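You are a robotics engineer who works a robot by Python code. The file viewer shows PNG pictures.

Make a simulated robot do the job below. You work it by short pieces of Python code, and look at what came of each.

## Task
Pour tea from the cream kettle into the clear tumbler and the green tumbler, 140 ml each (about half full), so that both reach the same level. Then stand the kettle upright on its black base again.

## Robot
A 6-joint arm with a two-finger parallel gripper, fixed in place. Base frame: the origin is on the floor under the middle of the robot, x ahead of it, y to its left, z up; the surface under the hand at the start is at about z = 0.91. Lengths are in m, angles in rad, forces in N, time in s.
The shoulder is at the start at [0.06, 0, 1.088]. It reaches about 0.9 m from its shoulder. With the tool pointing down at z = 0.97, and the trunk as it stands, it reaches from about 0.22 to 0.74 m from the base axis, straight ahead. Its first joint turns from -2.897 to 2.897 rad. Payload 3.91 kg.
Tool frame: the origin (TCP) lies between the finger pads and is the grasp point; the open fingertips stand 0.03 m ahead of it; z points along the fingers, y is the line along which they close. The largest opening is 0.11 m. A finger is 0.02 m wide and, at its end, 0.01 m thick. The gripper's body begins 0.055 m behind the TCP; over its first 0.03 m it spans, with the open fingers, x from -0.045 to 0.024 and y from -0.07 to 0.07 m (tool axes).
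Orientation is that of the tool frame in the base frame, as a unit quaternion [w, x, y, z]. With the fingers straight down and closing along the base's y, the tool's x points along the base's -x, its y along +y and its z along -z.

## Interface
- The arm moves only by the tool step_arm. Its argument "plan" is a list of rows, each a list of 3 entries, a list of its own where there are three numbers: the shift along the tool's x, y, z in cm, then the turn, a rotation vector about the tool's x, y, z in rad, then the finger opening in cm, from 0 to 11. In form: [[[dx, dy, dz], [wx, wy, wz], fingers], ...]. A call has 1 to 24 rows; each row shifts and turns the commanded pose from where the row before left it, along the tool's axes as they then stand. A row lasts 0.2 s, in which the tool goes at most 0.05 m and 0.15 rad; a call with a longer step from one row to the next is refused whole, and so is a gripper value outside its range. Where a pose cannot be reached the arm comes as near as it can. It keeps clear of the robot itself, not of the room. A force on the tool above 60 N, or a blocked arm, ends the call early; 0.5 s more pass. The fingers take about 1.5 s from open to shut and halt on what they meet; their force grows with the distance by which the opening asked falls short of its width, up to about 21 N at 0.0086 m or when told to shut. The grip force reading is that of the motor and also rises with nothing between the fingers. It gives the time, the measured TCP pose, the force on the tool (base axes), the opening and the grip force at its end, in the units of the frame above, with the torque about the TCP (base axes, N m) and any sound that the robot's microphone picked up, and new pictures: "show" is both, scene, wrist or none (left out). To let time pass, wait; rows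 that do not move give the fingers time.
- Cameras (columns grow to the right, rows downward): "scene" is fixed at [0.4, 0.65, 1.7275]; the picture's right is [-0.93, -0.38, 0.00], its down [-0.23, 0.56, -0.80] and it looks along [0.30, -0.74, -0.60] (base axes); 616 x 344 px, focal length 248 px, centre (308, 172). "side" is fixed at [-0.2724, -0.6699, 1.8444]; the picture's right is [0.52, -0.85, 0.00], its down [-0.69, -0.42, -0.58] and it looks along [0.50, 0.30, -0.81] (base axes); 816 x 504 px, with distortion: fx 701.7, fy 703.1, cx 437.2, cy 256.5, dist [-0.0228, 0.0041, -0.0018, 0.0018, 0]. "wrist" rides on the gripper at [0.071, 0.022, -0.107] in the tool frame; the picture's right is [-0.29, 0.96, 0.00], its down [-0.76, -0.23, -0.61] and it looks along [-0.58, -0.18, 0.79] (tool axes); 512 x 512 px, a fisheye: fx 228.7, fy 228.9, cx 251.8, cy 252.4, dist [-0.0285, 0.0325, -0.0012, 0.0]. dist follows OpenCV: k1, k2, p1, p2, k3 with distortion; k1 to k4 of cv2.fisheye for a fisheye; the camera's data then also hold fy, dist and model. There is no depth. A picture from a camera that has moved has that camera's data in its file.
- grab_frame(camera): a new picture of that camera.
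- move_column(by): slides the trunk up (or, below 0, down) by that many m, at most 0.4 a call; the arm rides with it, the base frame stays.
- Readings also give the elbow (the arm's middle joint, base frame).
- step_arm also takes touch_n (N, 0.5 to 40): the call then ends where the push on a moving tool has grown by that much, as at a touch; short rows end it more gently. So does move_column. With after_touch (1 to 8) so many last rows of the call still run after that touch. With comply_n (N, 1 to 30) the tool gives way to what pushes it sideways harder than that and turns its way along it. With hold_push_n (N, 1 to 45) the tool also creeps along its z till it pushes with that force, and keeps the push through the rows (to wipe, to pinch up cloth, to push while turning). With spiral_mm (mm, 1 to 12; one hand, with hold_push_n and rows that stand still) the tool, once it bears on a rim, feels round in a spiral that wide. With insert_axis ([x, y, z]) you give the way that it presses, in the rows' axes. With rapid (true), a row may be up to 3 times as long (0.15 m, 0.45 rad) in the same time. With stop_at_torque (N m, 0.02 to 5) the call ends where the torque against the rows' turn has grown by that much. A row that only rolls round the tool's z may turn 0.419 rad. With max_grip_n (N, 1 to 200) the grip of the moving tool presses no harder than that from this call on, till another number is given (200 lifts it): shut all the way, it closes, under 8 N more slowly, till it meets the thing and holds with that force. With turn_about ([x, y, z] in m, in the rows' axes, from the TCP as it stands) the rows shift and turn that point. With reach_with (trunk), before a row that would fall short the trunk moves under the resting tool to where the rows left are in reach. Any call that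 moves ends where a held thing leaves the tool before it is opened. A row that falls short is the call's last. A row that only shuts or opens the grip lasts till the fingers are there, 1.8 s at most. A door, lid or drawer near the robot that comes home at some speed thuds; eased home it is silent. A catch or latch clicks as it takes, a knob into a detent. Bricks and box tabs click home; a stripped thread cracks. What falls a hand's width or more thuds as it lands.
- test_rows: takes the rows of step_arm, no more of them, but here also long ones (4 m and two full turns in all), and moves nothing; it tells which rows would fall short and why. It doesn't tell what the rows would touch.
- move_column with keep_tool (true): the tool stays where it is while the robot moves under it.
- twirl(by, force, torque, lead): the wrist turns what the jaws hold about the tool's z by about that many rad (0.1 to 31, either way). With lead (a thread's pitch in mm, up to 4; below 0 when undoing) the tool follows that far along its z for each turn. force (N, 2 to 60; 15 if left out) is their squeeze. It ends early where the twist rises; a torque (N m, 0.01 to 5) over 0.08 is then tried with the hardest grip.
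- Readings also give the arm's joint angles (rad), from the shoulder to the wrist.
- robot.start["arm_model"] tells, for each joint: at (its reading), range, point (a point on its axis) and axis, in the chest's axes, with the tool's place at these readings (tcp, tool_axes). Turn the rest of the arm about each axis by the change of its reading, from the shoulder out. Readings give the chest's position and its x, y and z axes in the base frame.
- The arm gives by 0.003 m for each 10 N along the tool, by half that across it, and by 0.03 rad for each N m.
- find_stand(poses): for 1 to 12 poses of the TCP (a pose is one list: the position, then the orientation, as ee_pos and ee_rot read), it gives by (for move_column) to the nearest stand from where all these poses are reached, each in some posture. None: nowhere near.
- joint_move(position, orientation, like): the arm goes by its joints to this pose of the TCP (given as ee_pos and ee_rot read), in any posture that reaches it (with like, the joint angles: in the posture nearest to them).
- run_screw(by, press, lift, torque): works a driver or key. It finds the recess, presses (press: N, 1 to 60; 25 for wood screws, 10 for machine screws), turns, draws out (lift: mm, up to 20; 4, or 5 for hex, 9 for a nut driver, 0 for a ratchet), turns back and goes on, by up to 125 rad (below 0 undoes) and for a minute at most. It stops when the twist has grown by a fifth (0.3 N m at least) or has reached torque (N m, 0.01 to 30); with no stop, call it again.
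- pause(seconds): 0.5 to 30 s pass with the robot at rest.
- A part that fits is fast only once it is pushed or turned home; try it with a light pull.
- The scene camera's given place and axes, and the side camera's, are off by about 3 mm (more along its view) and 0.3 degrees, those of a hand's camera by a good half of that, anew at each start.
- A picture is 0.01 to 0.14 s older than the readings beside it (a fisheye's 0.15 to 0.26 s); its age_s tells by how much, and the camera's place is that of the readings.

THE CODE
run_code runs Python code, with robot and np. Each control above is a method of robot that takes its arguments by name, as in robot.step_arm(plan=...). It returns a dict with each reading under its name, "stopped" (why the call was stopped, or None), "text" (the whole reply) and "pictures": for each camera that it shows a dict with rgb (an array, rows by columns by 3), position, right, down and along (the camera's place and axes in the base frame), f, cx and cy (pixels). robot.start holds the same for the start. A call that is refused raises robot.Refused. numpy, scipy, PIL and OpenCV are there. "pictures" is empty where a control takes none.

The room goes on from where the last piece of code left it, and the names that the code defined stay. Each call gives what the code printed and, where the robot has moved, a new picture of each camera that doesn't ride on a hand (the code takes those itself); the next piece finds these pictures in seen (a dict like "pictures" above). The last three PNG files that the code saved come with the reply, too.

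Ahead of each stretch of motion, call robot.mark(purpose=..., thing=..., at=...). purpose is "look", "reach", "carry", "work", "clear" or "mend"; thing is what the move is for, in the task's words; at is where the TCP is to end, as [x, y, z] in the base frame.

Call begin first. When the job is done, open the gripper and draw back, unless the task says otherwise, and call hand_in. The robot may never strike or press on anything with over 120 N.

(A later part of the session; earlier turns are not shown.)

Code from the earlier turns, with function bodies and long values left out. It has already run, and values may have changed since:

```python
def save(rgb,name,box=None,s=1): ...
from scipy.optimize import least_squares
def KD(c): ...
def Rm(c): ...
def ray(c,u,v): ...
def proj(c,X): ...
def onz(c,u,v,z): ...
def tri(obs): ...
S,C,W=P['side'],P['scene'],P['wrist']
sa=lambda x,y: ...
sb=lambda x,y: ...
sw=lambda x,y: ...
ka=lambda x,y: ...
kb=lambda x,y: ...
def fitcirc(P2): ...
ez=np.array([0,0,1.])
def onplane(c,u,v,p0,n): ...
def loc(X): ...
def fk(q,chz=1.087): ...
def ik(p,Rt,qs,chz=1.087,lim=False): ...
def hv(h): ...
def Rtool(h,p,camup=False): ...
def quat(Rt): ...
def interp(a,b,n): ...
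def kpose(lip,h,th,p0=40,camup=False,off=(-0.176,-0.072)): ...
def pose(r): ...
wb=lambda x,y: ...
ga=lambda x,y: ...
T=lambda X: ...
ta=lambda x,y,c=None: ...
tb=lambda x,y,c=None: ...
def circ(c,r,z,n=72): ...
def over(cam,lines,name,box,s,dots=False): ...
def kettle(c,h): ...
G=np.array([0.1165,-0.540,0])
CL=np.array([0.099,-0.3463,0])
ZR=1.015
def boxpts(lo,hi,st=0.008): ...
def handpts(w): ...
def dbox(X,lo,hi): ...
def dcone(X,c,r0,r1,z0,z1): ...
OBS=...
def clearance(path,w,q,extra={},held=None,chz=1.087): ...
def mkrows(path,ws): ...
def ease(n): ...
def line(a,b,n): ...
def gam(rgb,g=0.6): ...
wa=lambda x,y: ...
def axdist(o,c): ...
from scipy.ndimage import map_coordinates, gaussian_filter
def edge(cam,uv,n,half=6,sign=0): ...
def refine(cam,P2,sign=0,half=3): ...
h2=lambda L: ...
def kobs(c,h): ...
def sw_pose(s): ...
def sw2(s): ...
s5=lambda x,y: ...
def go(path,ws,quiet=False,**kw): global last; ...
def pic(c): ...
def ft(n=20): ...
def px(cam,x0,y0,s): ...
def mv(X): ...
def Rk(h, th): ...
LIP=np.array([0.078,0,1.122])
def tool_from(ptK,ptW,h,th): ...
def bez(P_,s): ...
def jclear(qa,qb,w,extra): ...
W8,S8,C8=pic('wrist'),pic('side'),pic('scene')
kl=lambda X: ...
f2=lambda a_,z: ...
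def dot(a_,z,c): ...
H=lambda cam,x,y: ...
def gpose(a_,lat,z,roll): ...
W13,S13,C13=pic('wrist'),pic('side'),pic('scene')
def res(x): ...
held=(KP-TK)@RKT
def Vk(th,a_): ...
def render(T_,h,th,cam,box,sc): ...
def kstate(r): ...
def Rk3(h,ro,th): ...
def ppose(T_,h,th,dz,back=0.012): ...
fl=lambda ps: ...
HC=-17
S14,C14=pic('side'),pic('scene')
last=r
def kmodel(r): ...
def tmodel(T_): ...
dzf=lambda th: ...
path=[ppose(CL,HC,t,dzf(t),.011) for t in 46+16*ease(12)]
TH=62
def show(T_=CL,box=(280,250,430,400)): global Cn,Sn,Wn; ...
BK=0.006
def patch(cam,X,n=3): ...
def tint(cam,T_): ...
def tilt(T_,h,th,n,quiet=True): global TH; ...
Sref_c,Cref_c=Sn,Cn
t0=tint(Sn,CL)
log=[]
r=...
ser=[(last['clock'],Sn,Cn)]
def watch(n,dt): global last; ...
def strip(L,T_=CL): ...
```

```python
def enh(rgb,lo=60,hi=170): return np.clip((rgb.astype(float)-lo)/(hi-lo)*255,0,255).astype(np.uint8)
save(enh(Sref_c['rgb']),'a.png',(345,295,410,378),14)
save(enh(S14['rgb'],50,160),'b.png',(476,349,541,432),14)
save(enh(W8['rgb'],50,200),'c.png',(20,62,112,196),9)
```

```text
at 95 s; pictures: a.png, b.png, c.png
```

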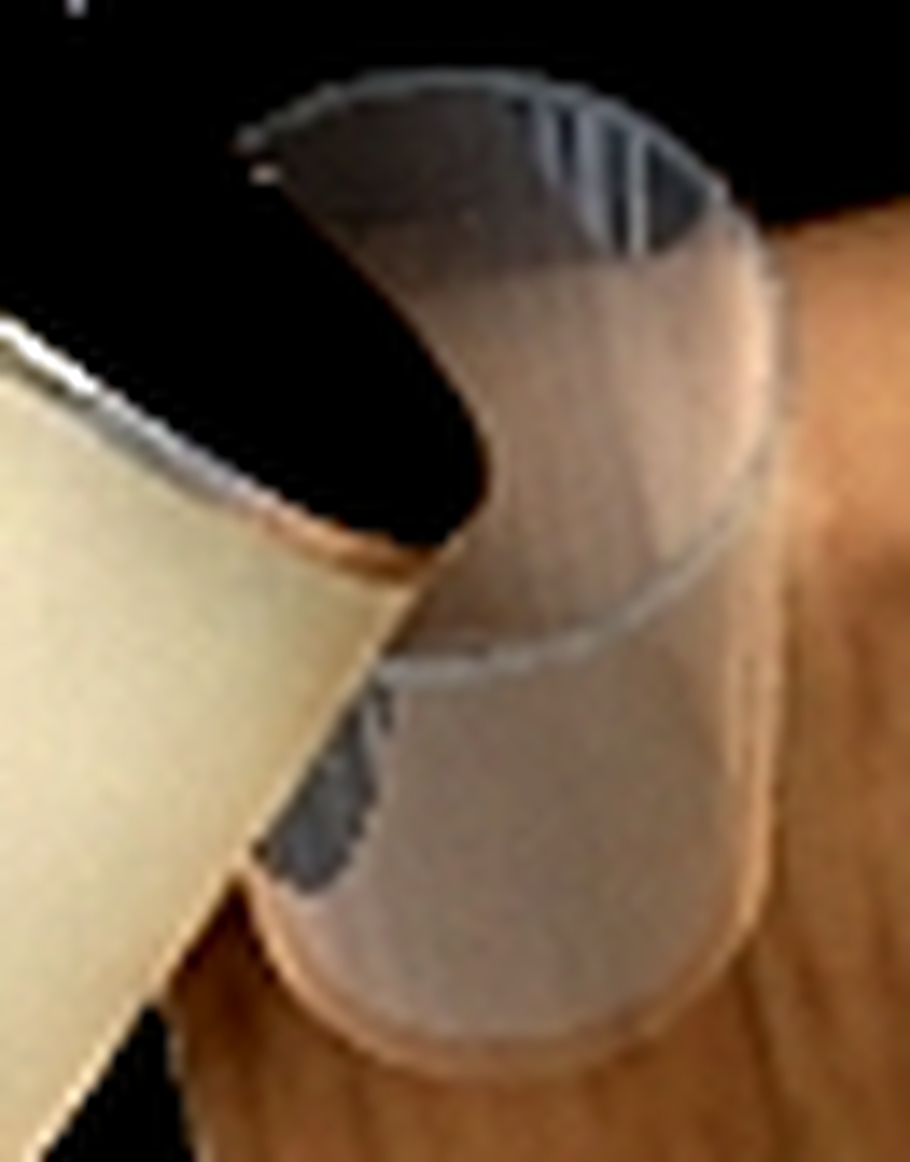

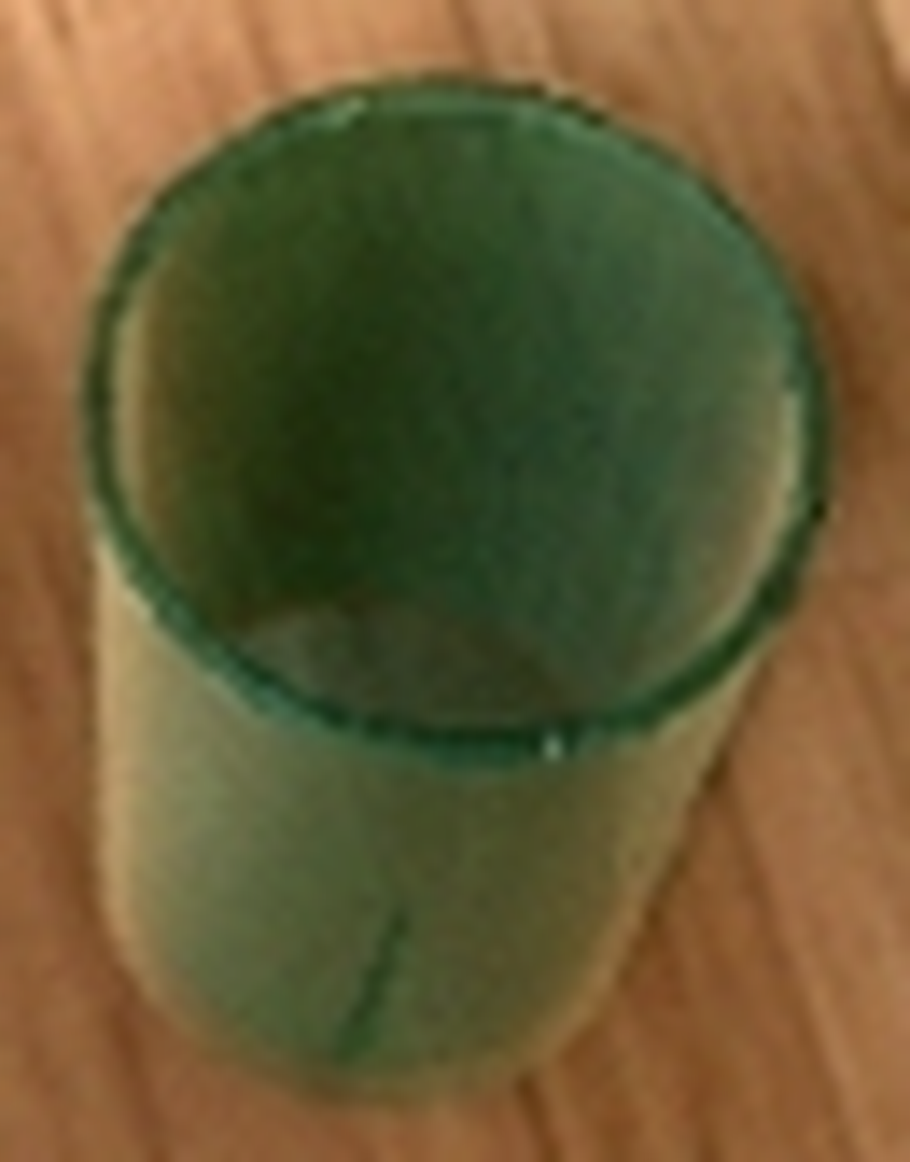

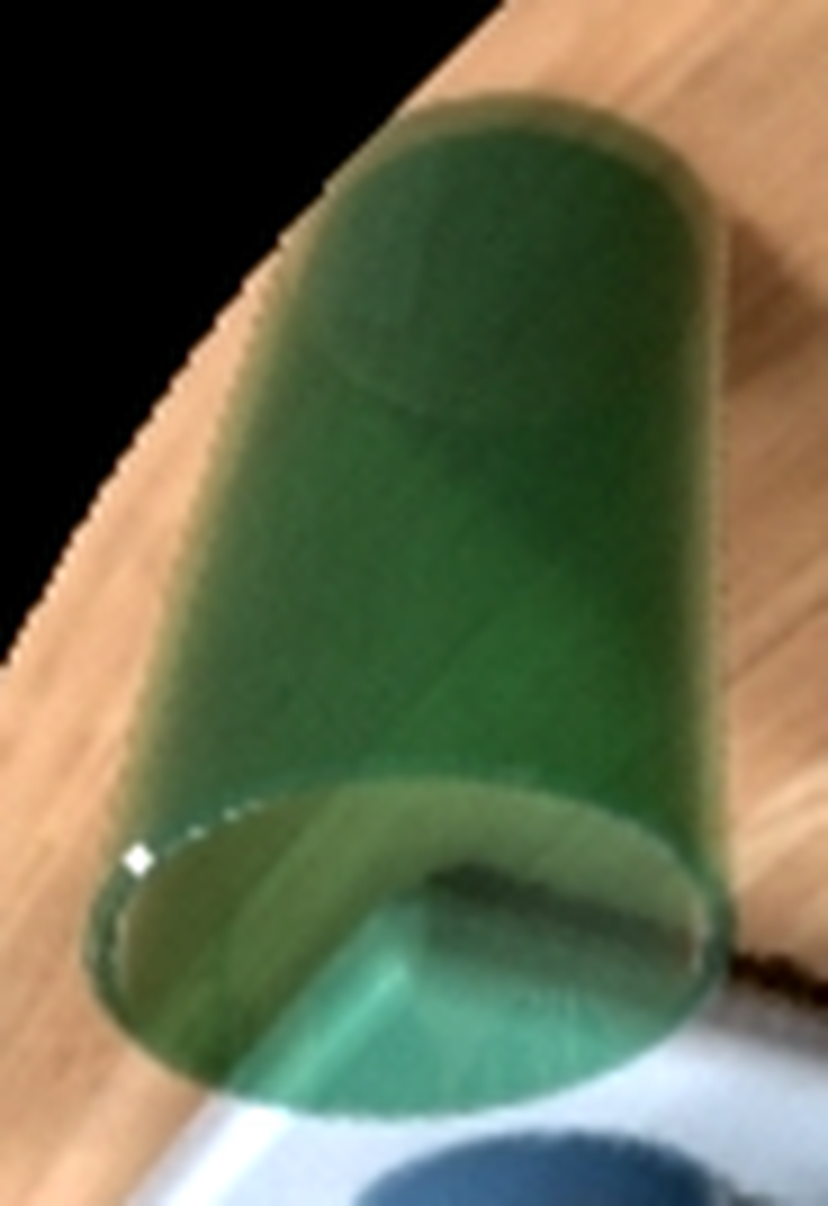

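```python
pc=px(S,345,295,14);pgs=px(S,476,349,14);pw=px(W8,20,62,9)
data=[(pc,0,'ro',[(240,132),(330,86),(460,68),(580,90),(680,146),(750,222),(785,300),(788,400),(720,552),(640,622),(540,668),(420,686)]),
(pc,0,'ri',[(340,108),(460,94),(570,115),(660,163),(745,255),(767,350),(700,535),(620,604),(520,647),(410,658)]),
(pc,0,'bo',[(262,950),(310,1012),(390,1062),(490,1082),(590,1066),(680,1015),(745,945),(772,870)]),
(pc,0,'bi',[(300,945),(345,995),(420,1032),(490,1041),(570,1028),(650,988),(712,920),(735,850),(715,720),(665,645)]),
(pgs,1,'ro',[(82,400),(105,280),(180,170),(300,96),(430,73),(570,92),(700,166),(795,285),(831,420),(812,560),(740,675),(620,748),(480,769),(330,742),(205,670),(110,545)]),
(pgs,1,'ri',[(116,400),(135,295),(430,110),(560,128),(798,420),(778,550),(712,645),(605,710),(480,728),(340,702),(225,635),(140,525)]),
(pgs,1,'bo',[(108,930),(150,1010),(230,1075),(350,1112),(460,1100),(550,1055),(610,980)]),
(pgs,1,'bi',[(245,635),(310,608),(400,603),(480,628),(550,680),(260,1050),(360,1074),(450,1060)]),
(pw,2,'ro',[(83,955),(105,1020),(180,1078),(290,1112),(400,1120),(530,1102),(640,1055),(715,990),(738,930)]),
(pw,2,'ri',[(120,955),(145,885),(220,825),(320,788),(430,778),(550,795),(650,850),(698,920)]),
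(pw,2,'bo',[(400,118),(450,98),(510,91),(580,103),(650,137),(700,182),(728,240)]),
(pw,2,'bi',[(360,200),(420,148),(510,126),(590,143),(660,190),(698,260),(325,345),(375,395),(440,422),(313,285)])]
def res(x):
    H_,Ro,Rb,t,b,rb=x[:6];out=[]
    for f,i,k,L in data:
        z0=.911 if i<2 else x[12];c=x[6+2*i:8+2*i]
        z,r_={'ro':(H_,Ro),'ri':(H_,Ro-t),'bo':(0,Rb),'bi':(b,rb)}[k]
        out+=[np.linalg.norm(onz(*f(*p),z0+z)[:2]-c)-r_ for p in L]
    return np.array(out)*1000
s=least_squares(res,[.105,.035,.026,.003,.005,.024,*CL[:2],*G[:2],*G[:2],.915]);print(s.x.round(5).tolist(),s.fun.std(),np.abs(s.fun).max())
TM=s.x
def rin(h): return TM[5]+(TM[1]-TM[3]-TM[5])*(h-TM[4])/(TM[0]-TM[4])
def vol(h): r0=TM[5];r1=rin(h);return np.pi*(h-TM[4])*(r0*r0+r0*r1+r1*r1)/3*1e6
print([(h,round(vol(h/1000))) for h in (20,30,40,50,60,65,70,75)],vol(TM[0]))
```

```text
[0.09954, 0.03503, 0.0281, 0.00332, 0.00333, 0.02507, 0.09979, -0.34432, 0.11822, -0.53942, 0.1222, -0.54351, 0.91158] 0.5166469373574515 2.331106984720402
[(20, 34), (30, 57), (40, 80), (50, 104), (60, 130), (65, 144), (70, 157), (75, 171)] 244.71893850257172
at 95 s; pictures: none, as the robot has not moved
```

```python
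i=0
for f,j,k,L in data: print(j,k,s.fun[i:i+len(L)].round(1));i+=len(L)
def tm(x,i):
    z0=.911 if i<2 else x[12];c=x[6+2*i:8+2*i]
    return [circ(c,x[1],z0+x[0],48),circ(c,x[1]-x[3],z0+x[0],48),circ(c,x[2],z0,48),circ(c,x[5],z0+x[4],48)]
over(dict(S,rgb=enh(S14['rgb'])),tm(TM,0),'a.png',(345,295,410,378),14,True)
over(dict(S,rgb=enh(S14['rgb'],50,160)),tm(TM,1),'b.png',(476,349,541,432),14,True)
over(dict(W8,rgb=enh(W8['rgb'],50,200)),tm(TM,2),'c.png',(20,62,112,196),9,True)
```

```text
0 ro [-0.6 -0.2 -0.4 -0.6 -0.9 -0.7 -0.5 -0.6 -0.2 -0.1 -0.   0.1]
0 ri [ 0.3 -0.1 -0.3 -0.3  0.6  0.4  0.4  0.5  0.5  0.4]
0 bo [ 0.1 -0.1 -0.2 -0.2 -0.2 -0.3  0.3  0.4]
0 bi [-0.1  0.1 -0.1 -0.3 -0.5 -0.4 -0.3 -0.4  0.4  2.3]
1 ro [-0.4 -0.2  0.1  0.4  0.5  0.9  0.6  0.2 -0.1  0.2  0.8  0.7  0.2  0.2  0.2  0. ]
1 ri [-0.3 -0.  -0.1  0.2  0.2  0.3  0.4  0.1 -0.5 -0.6 -0.3 -0. ]
1 bo [ 0.5  1.   0.7  0.3 -0.3 -0.5 -1.1]
1 bi [-0.2  0.2  0.4  0.3 -0.   1.2  0.6 -0.3]
2 ro [ 0.   0.4  0.3  0.3  0.4  0.2 -0.7 -0.5  0. ]
2 ri [-0.5 -0.4 -0.2  0.3  0.3  0.3 -0.7 -0.8]
2 bo [-0.3  0.3  0.4 -0.  -0.5 -0.4 -0. ]
2 bi [-1.9 -0.1  1.   0.5 -0.1 -0.4 -0.3 -0.4 -0.5 -0.9]
at 95 s; pictures: a.png, b.png, c.png
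```

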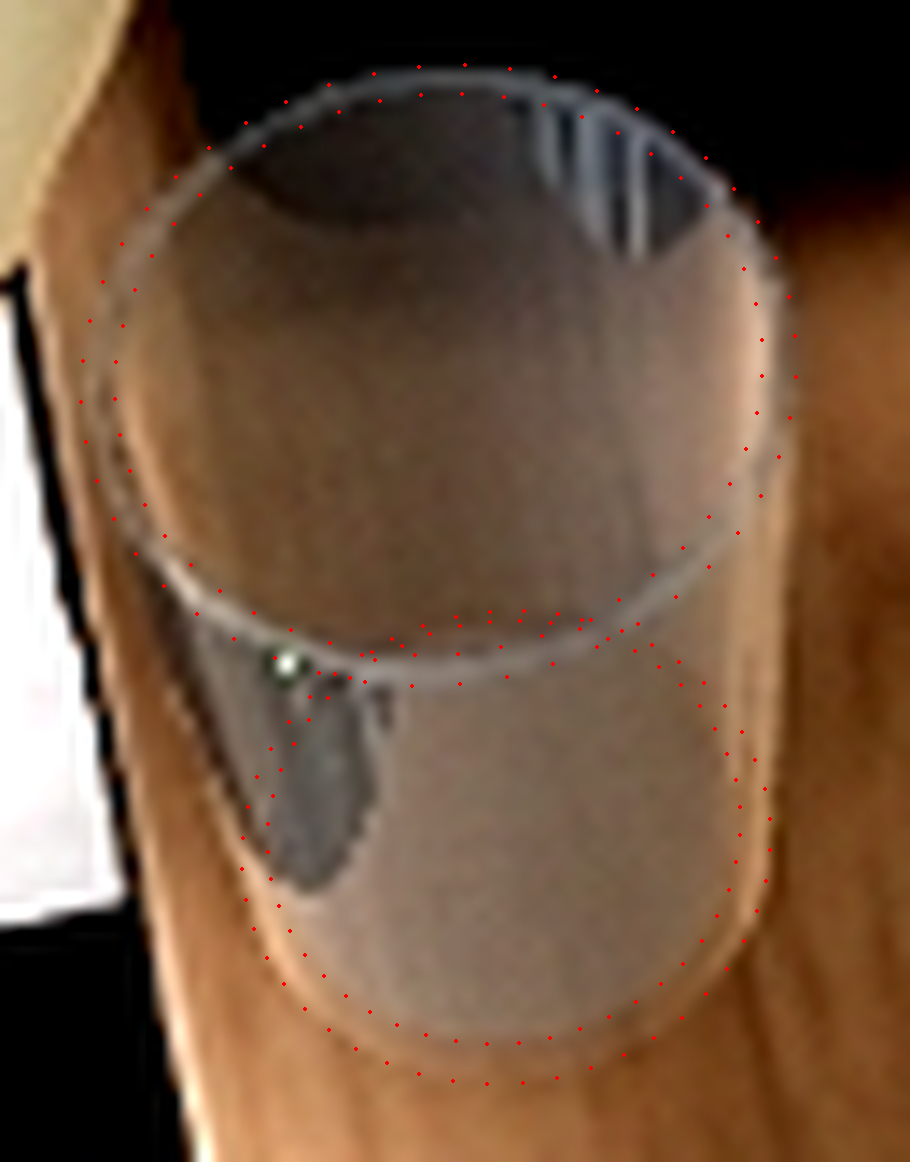

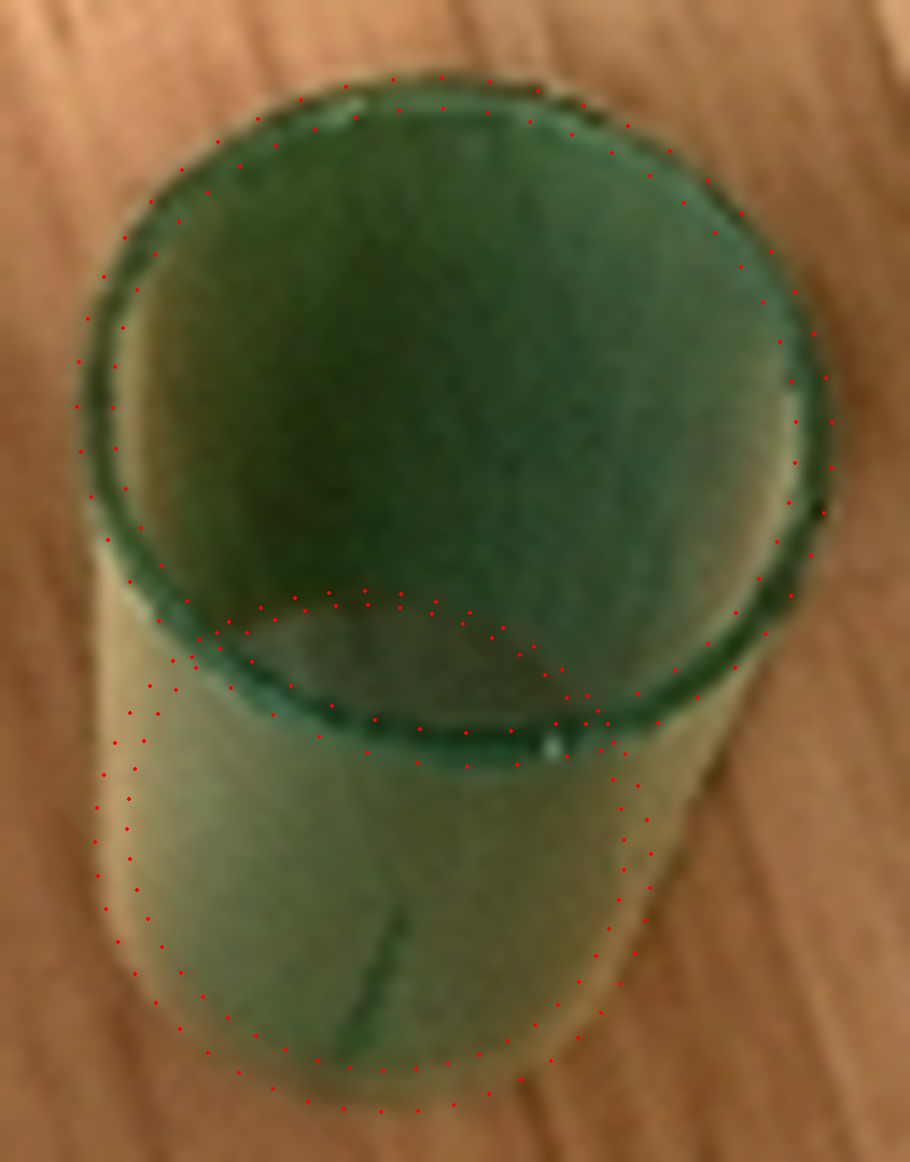

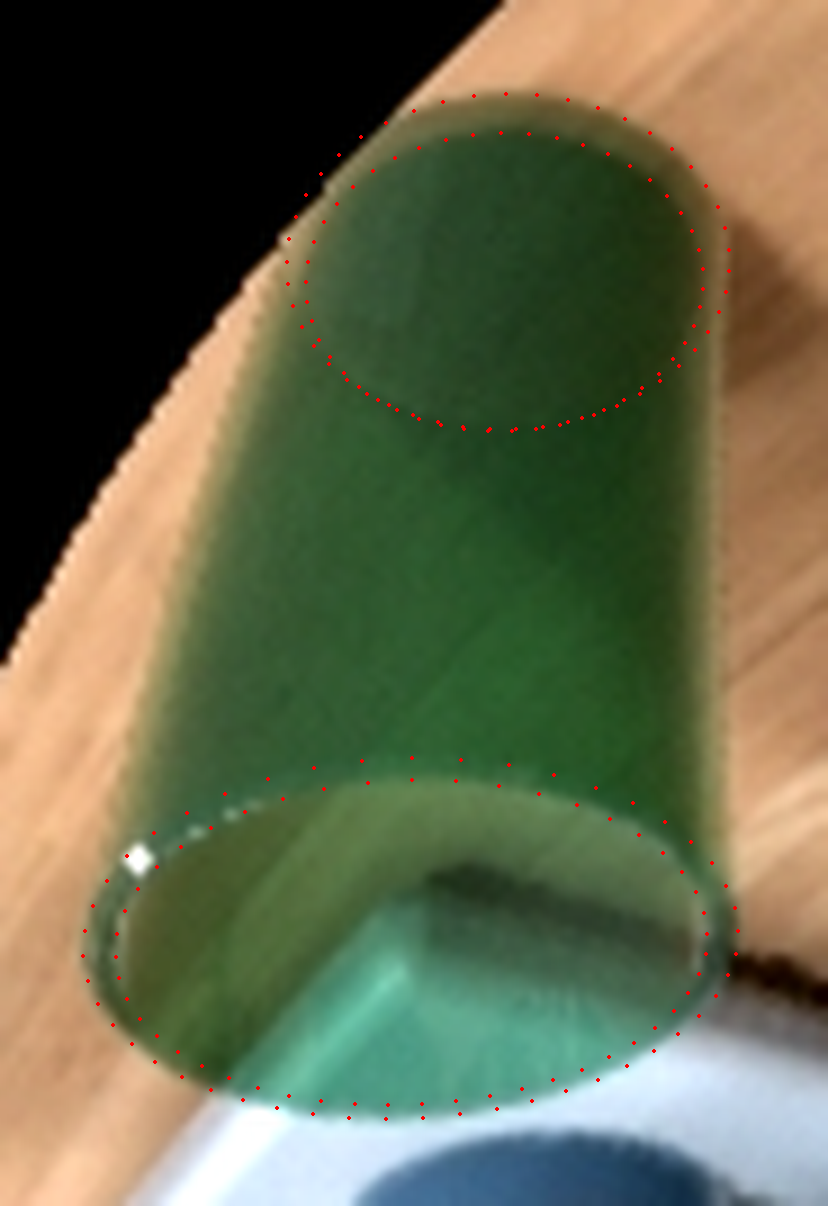

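```python
def level(cam,i,azs,ch=2):
    c=TM[6+2*i:8+2*i];hs=np.arange(.008,.092,.0002);out=[]
    img=cam['rgb'].astype(float)@np.array([.299,.587,.114]) if ch==3 else cam['rgb'][:,:,ch].astype(float)
    for az in azs:
        v=0
        for da in (-4,-2,0,2,4):
            d=hv(az+da);X=np.c_[c[0]+rin(hs)*d[0],c[1]+rin(hs)*d[1],.911+hs];uv=proj(cam,X)
            v=v+map_coordinates(img,[uv[:,1],uv[:,0]],order=1)/5
        gd=np.gradient(gaussian_filter(v,8));out.append(hs[gd.argmax()])
    return np.array(out)
for x in ser[1:]:
    h=level(x[1],0,[-10,0,10,20],3);print(h,vol(np.median(h)))
def lvshow(cam,i,h,name):
    c=TM[6+2*i:8+2*i];over(cam,[circ(c,rin(h),.911+h,36)],name,[(345,295,410,378),(476,349,541,432)][i],12,True)
lvshow(ser[-1][1],0,np.median(h),'a.png')
```

```text
[0.0182 0.02   0.0194 0.019 ] 32.7262919001816
[0.0204 0.0202 0.0202 0.0206] 35.09892530185769
at 95 s; pictures: a.png
```

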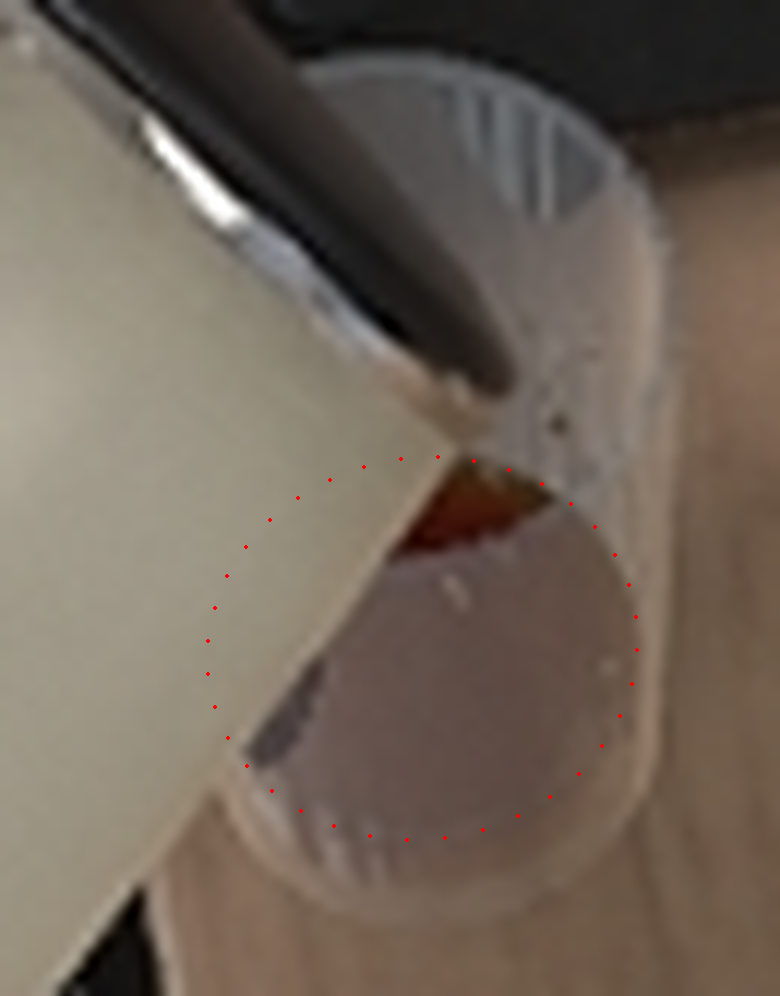

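```python
print([ (az,h,proj(S,[*(TM[6:8]+rin(h)*hv(az)[:2]),.911+h])[0].round(1)) for az in (0,-15,-30) for h in (.03,.04,.05)])
def tilt(T_,h,th,n,bk=None,still=0,quiet=True):
    global TH,BK
    bk=BK if bk is None else bk
    p=[ppose(T_,h,t,dzf(t),b) for t,b in zip(np.linspace(TH,th,n+1)[1:],np.linspace(BK,bk,n+1)[1:])]
    r=go(p+[p[-1]]*still,0.11,quiet=quiet);TH=th;BK=bk;return r
r=tilt(CL,HC,72.3,10,bk=0.012);print(r['clock'],kstate(r))
ser=[(r['clock'],pic('side'),pic('scene'))]
watch(3,1.3)
for x in ser:
    h=level(x[1],0,[-20,-10,0,10,20],3);print(x[0],h,vol(np.median(h)))
strip(ser)
```

```text
[(0, 0.03, array([389.6, 331.3])), (0, 0.04, array([389.4, 327.6])), (0, 0.05, array([389.3, 323.8])), (-15, 0.03, array([393.2, 334. ])), (-15, 0.04, array([393.2, 330.3])), (-15, 0.05, array([393.2, 326.6])), (-30, 0.03, array([395.9, 337.4])), (-30, 0.04, array([396. , 333.8])), (-30, 0.05, array([396. , 330.2]))]
101.0 (array([ 0.0884, -0.3412,  1.0356]), array([-17.1828,  -0.1928,  72.1852]))
102.3 (array([ 0.0885, -0.341 ,  1.0356]), array([-17.1221,  -0.1383,  72.1263])) [0.01, 0.06, -14.22] 0.0815
103.7 (array([ 0.0885, -0.3411,  1.0357]), array([-17.0327,  -0.2715,  72.1062])) [-0.04, -0.1, -14.21] 0.0815
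105.0 (array([ 0.0885, -0.341 ,  1.0357]), array([-17.1221,  -0.1383,  72.1263])) [0.05, -0.03, -14.13] 0.0815
101.0 [0.03   0.0292 0.0282 0.0274 0.0264] 52.54566881150391
102.3 [0.0366 0.0366 0.036  0.0354 0.022 ] 70.4826958937713
103.7 [0.0384 0.0376 0.0388 0.0394 0.0208] 76.14614715860495
105.0 [0.041  0.0412 0.0416 0.0232 0.042 ] 82.84031579726076
at 105 s; pictures: scene, side, a.png, b.png
```

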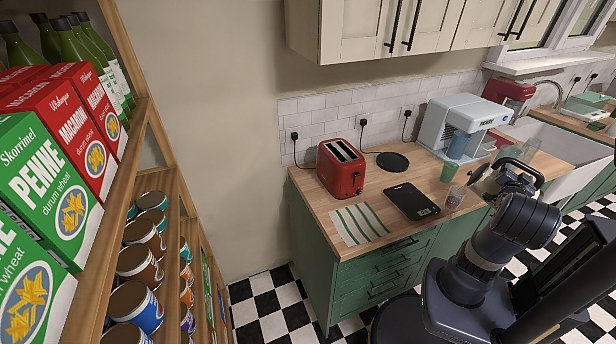

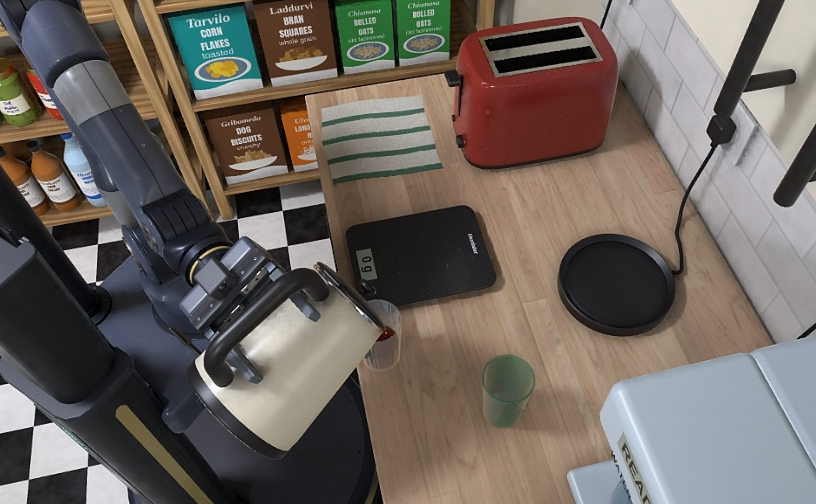

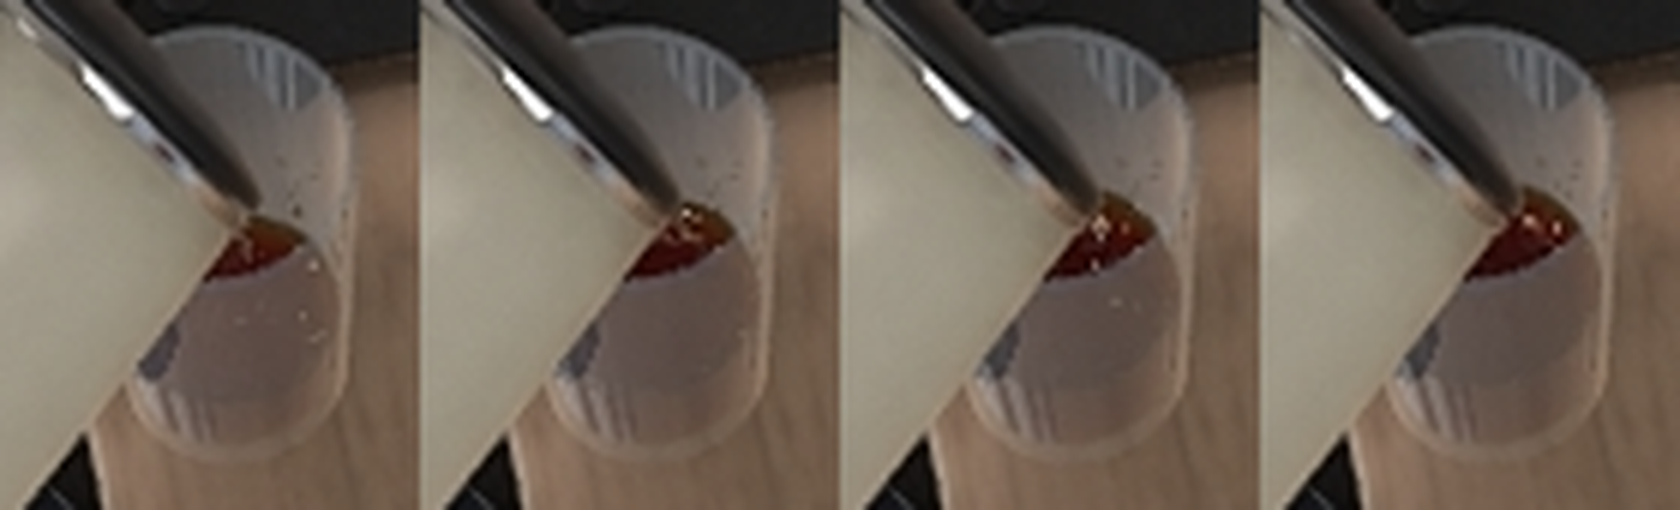

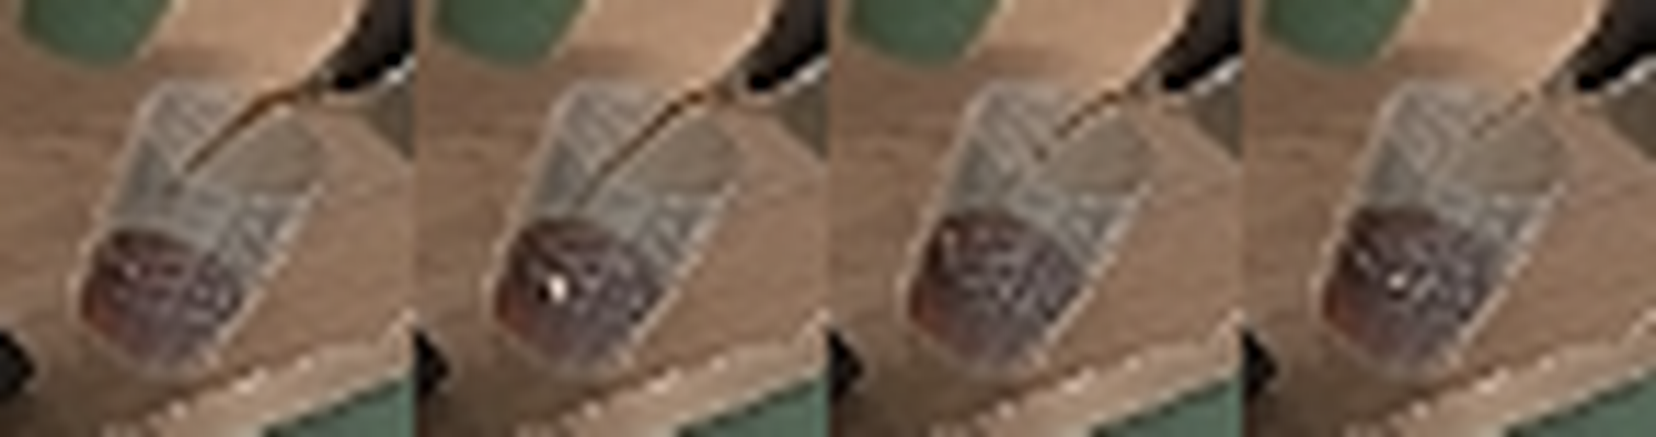

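```python
def level(cam,i,azs,lo=.008,hi=.085):
    c=TM[6+2*i:8+2*i];hs=np.arange(lo,hi,.0002);out=[]
    img=cam['rgb'].astype(np.float32)@np.array([.299,.587,.114],np.float32)
    for az in azs:
        v=0
        for da in (-4,-2,0,2,4):
            d=hv(az+da);X=np.c_[c[0]+rin(hs)*d[0],c[1]+rin(hs)*d[1],.911+hs];uv=proj(cam,X)
            v=v+map_coordinates(img,[uv[:,1],uv[:,0]],order=1)/5
        gd=np.gradient(gaussian_filter(v,8));out.append(hs[gd.argmax()])
    return np.array(out)
AZ=[-20,-12,-4,4,12]
h=level(pic('side'),0,AZ,.03);print(h,vol(np.median(h)))
r=tilt(CL,HC,73.8,5);print(r['clock'],kstate(r))
ser=[(r['clock'],pic('side'),pic('scene'))]
for i in range(7):
    watch(1,0.7);h=level(ser[-1][1],0,AZ,.04);v=vol(np.median(h));print(h,v)
    if v>=138:
        r=tilt(CL,HC,69.5,4);print('back',r['clock'],kstate(r));ser.append((r['clock'],pic('side'),pic('scene')));break
strip([ser[0],ser[2],ser[-2],ser[-1]])
```

```text
[0.0466 0.0468 0.047  0.0468 0.0468] 96.51164630187284
109.8 (array([ 0.0885, -0.3425,  1.0362]), array([-17.2363,  -0.2818,  73.1717]))
110.5 (array([ 0.0887, -0.3424,  1.0363]), array([-17.1762,  -0.2268,  73.1134])) [-0.1, -0.15, -13.78] 0.0815
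[0.0514 0.051  0.0504 0.0508 0.0524] 107.01534997585952
111.3 (array([ 0.0887, -0.3424,  1.0363]), array([-17.1762,  -0.2268,  73.1134])) [0.03, -0.23, -13.62] 0.0815
[0.055  0.0444 0.0544 0.0544 0.0544] 115.67712713718582
112.0 (array([ 0.0887, -0.3424,  1.0363]), array([-17.1762,  -0.2268,  73.1134])) [-0.14, -0.13, -13.66] 0.0815
[0.0546 0.0564 0.0556 0.0556 0.0556] 118.76838596613894
112.8 (array([ 0.0887, -0.3424,  1.0363]), array([-17.1762,  -0.2268,  73.1134])) [-0.37, -0.03, -13.35] 0.0815
[0.0484 0.0468 0.058  0.0574 0.0574] 123.43886496256931
113.5 (array([ 0.0887, -0.3424,  1.0363]), array([-17.1762,  -0.2268,  73.1134])) [0.09, -0.02, -13.31] 0.0815
[0.0602 0.0596 0.0596 0.0596 0.0592] 129.20219690577116
114.2 (array([ 0.0885, -0.3422,  1.0361]), array([-17.0134,  -0.3242,  73.1675])) [0.1, 0.06, -13.35] 0.0815
[0.0586 0.0592 0.0594 0.0594 0.0598] 128.67575147841825
115.0 (array([ 0.0887, -0.3424,  1.0363]), array([-17.1762,  -0.2268,  73.1134])) [-0.11, -0.28, -13.56] 0.0815
[0.0578 0.0586 0.0594 0.0594 0.0598] 128.67575147841825
at 115 s; pictures: scene, side, a.png, b.png
```

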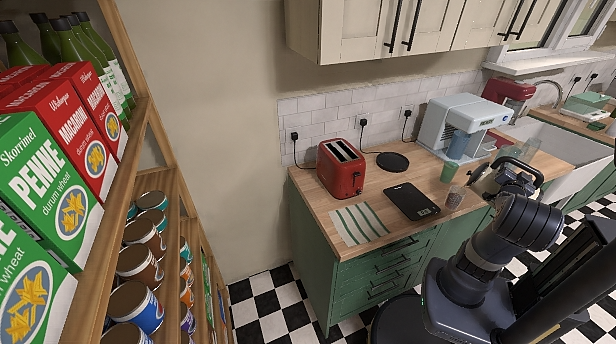

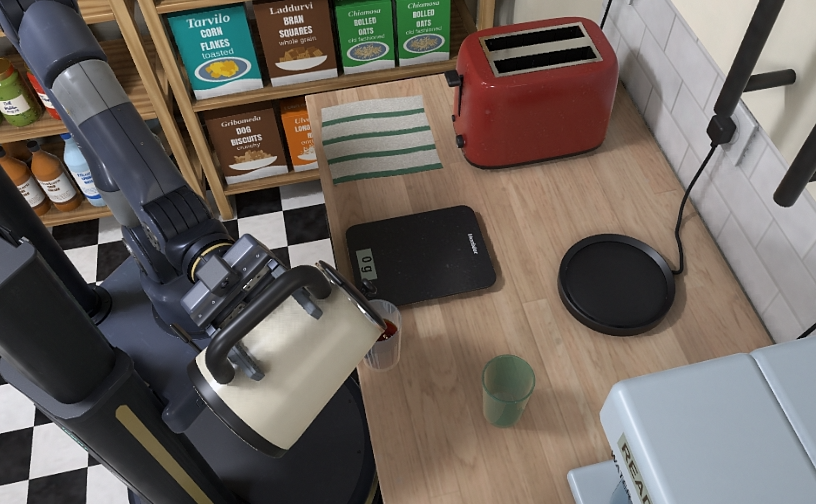

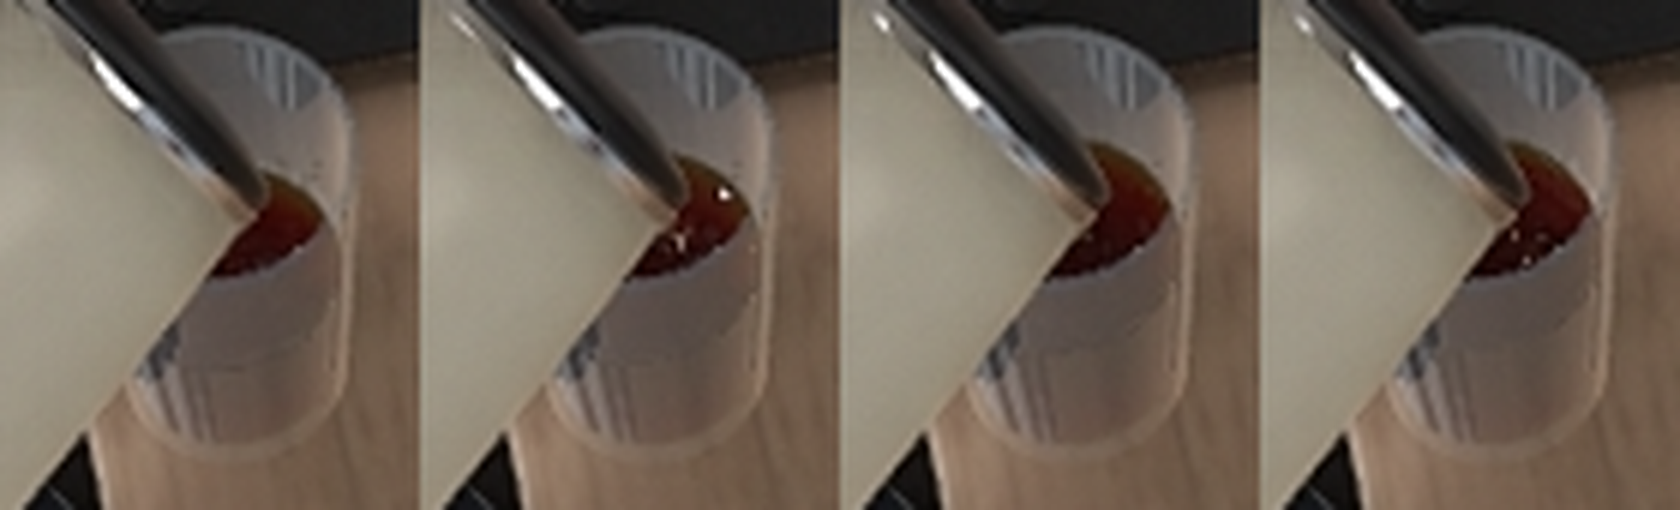

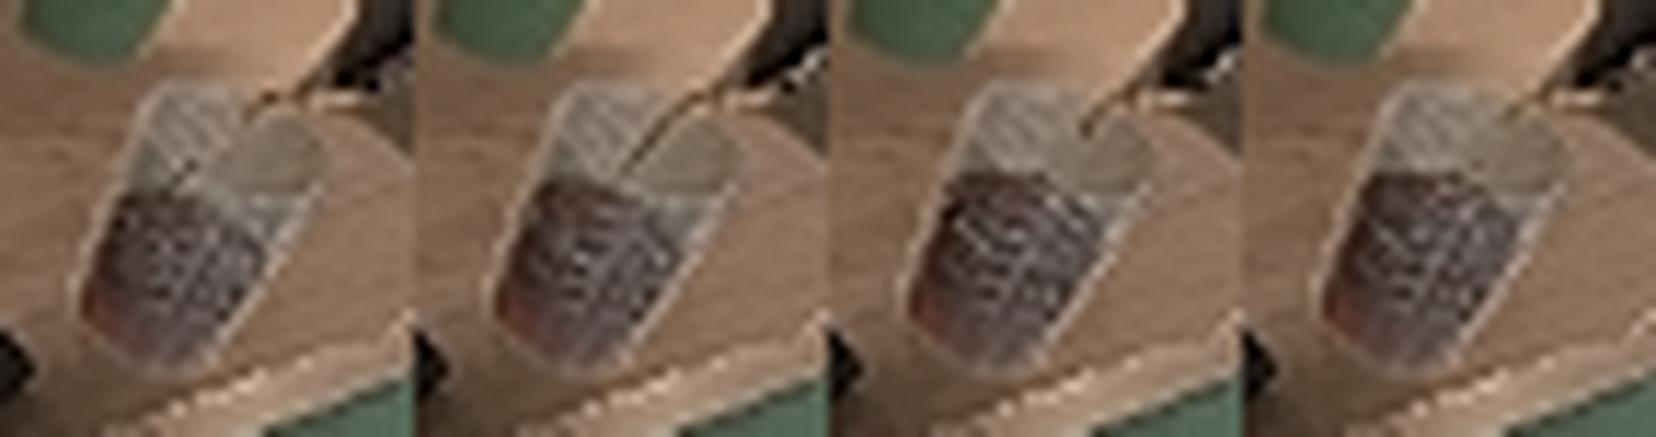

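```python
Sn,Cn=pic('side'),pic('scene')
h=level(Sn,0,AZ,.05);print(h,vol(np.median(h)))
lvshow(dict(Sn,rgb=enh(Sn['rgb'],40,150)),0,np.median(h),'a.png')
save(enh(Sn['rgb'],40,150),'b.png',(345,295,410,378),12)
save(Cn['rgb'],'c.png',(425,145,505,220),12)
```

```text
[0.064  0.0646 0.0644 0.0642 0.0642] 141.44953063444217
at 119 s; pictures: a.png, b.png, c.png
```

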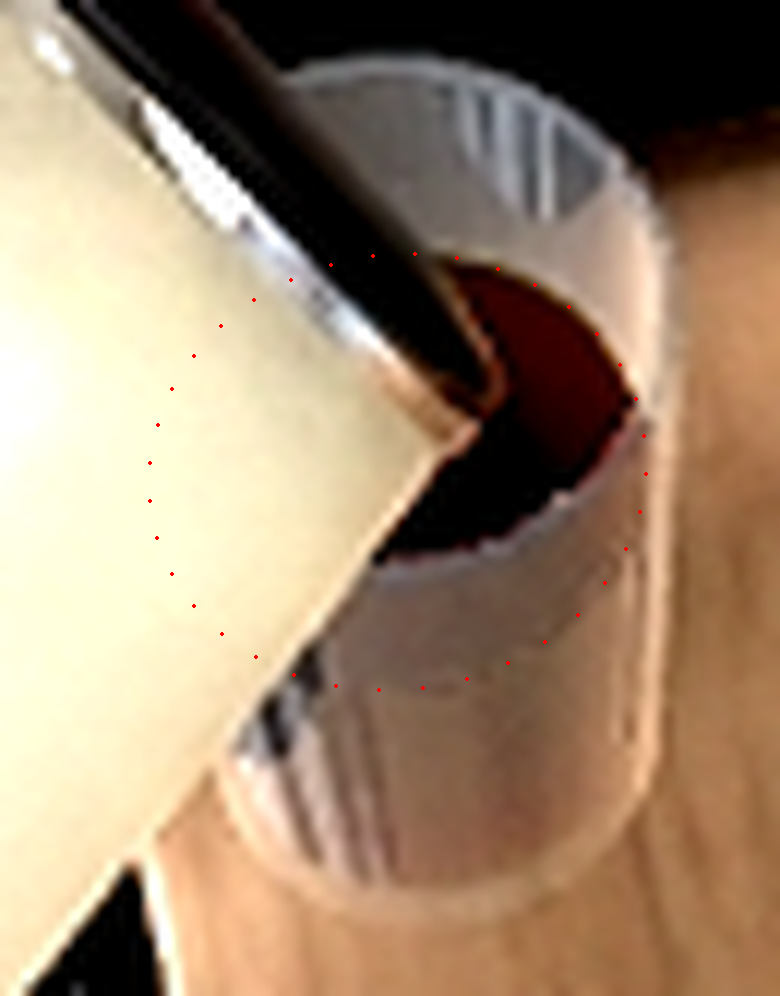

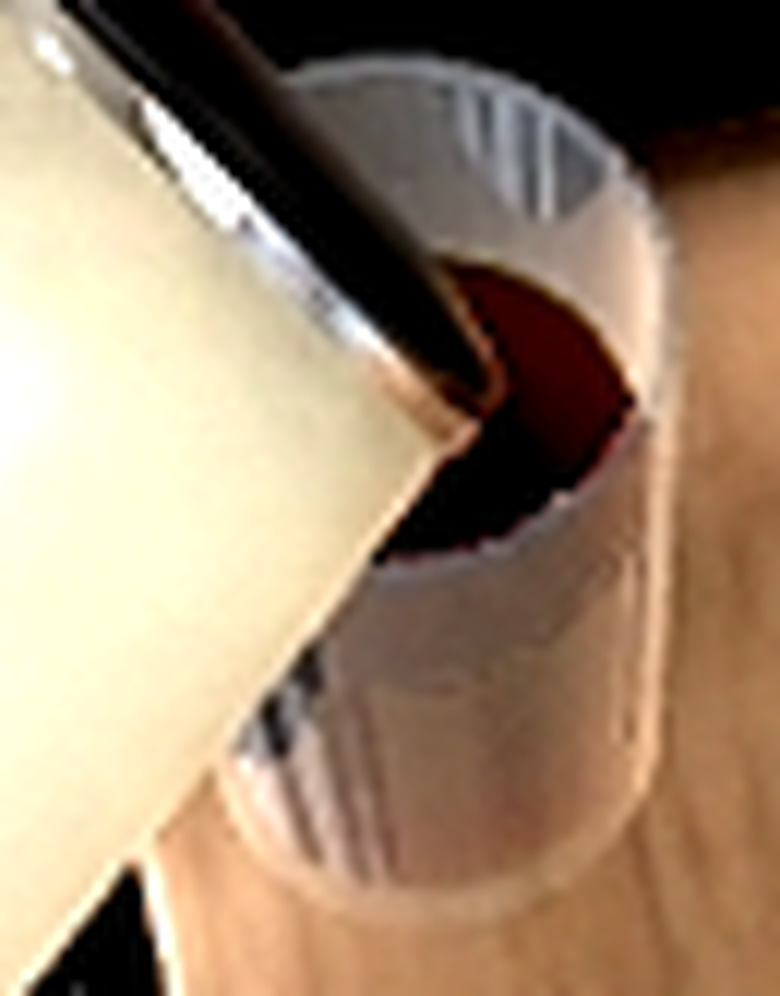

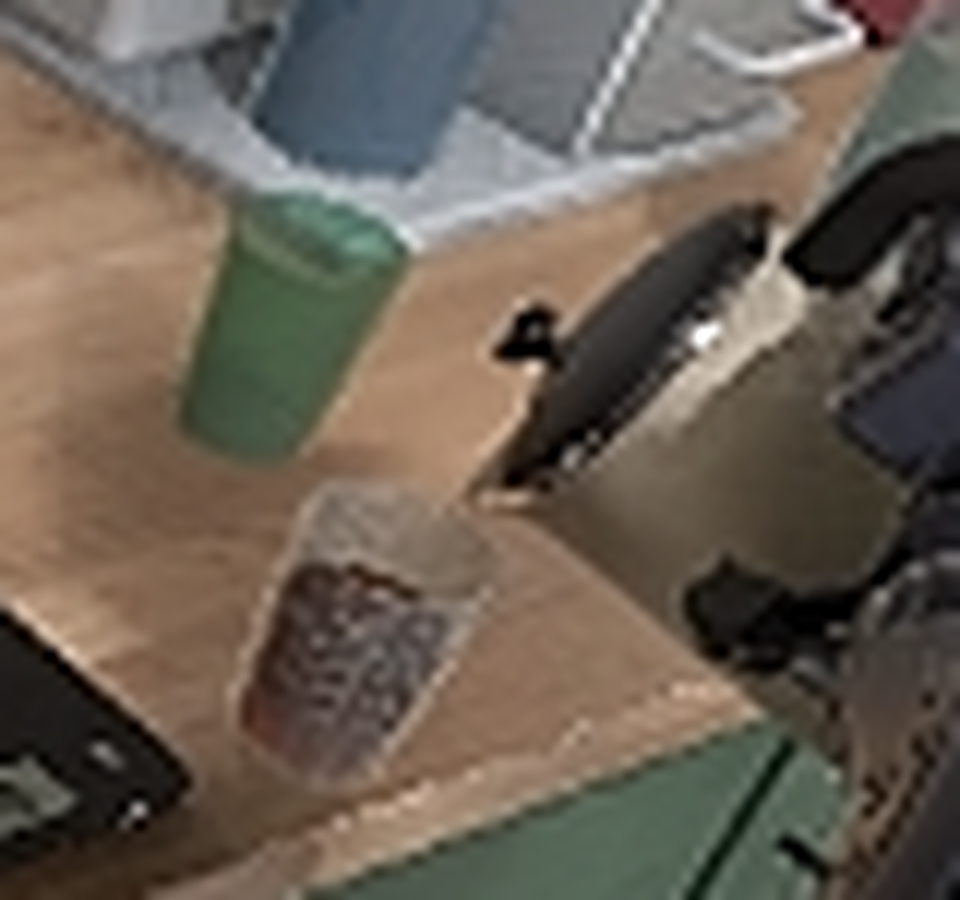

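```python
r=go([ppose(CL,HC,73.8+(63-73.8)*s,.02+.025*s,BK) for s in ease(7)],0.11);TH=63;print(kstate(r))
show()
h=level(Sn,0,AZ+[20,30],.05);print(h,vol(np.median(h)))
G=np.array([0.120,-0.5408,0]);HGp=-43
l0=CL+(ZR+.048)*ez-BK*hv(HC);l1=G+(ZR+.028)*ez-0.012*hv(HGp)
path=[tool_from(LIP,bez([l0,l0+[0.0,-0.02,.055],l1+[-0.01,0.0,.075],l1],s),bez([HC,HC+3,HC-5,HGp],s),bez([63,62,63,68],s)) for s in ease(20)]
clearance(path,0.082,last['joint angles'],held=held,chz=1.007)
print(robot.test_rows(plan=mkrows(path+[ppose(G,HGp,t,.02) for t in (74,80,85)],0.11))['text'])
```

```text
clock: 123.9
ee_pos: [-0.0609, -0.3089, 1.1693]
ee_rot: [0.57, 0.651, 0.252, -0.433]
ft_force: [0.2, 0.1, -13.4]
wrist_torque: [-0.09, 0.04, 0.0]
grip_width: 0.0815
finger_force: 0.1
joint angles: [2.082, -0.379, 0.0, 2.388, -0.482, -0.515, 0.983]
elbow: [0.1396, 0.1424, 1.3341]
joints allow a turn about the tool's z of: [1.92, -4.014]
trunk travel left (down, up): [-0.448, 0.142]
chest position: [0.0006, 0.0013, 1.0082]
chest axes: [[1.0, 0.0, 0.0003], [0.0, 1.0, -0.0001], [-0.0003, 0.0001, 1.0]] 
 err mm [-0.6889  1.3804 -2.7125] rot [-0.006   0.0004  0.0047]
(array([ 0.0869, -0.3414,  1.0604]), array([-16.7317,  -0.3356,  62.9251]))
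[0.0642 0.0638 0.0652 0.0654 0.065  0.0652 0.0648] 143.6068354266544
ik ok True max dq 0.2 q [ 1.31  0.19  0.    1.96  1.21 -1.11 -0.44] {('kettle', 'green'): 0.025, ('kettle', 'clear'): 0.03}
every row is in reach
at 125 s; pictures: scene, side, a.png, b.png, c.png
```

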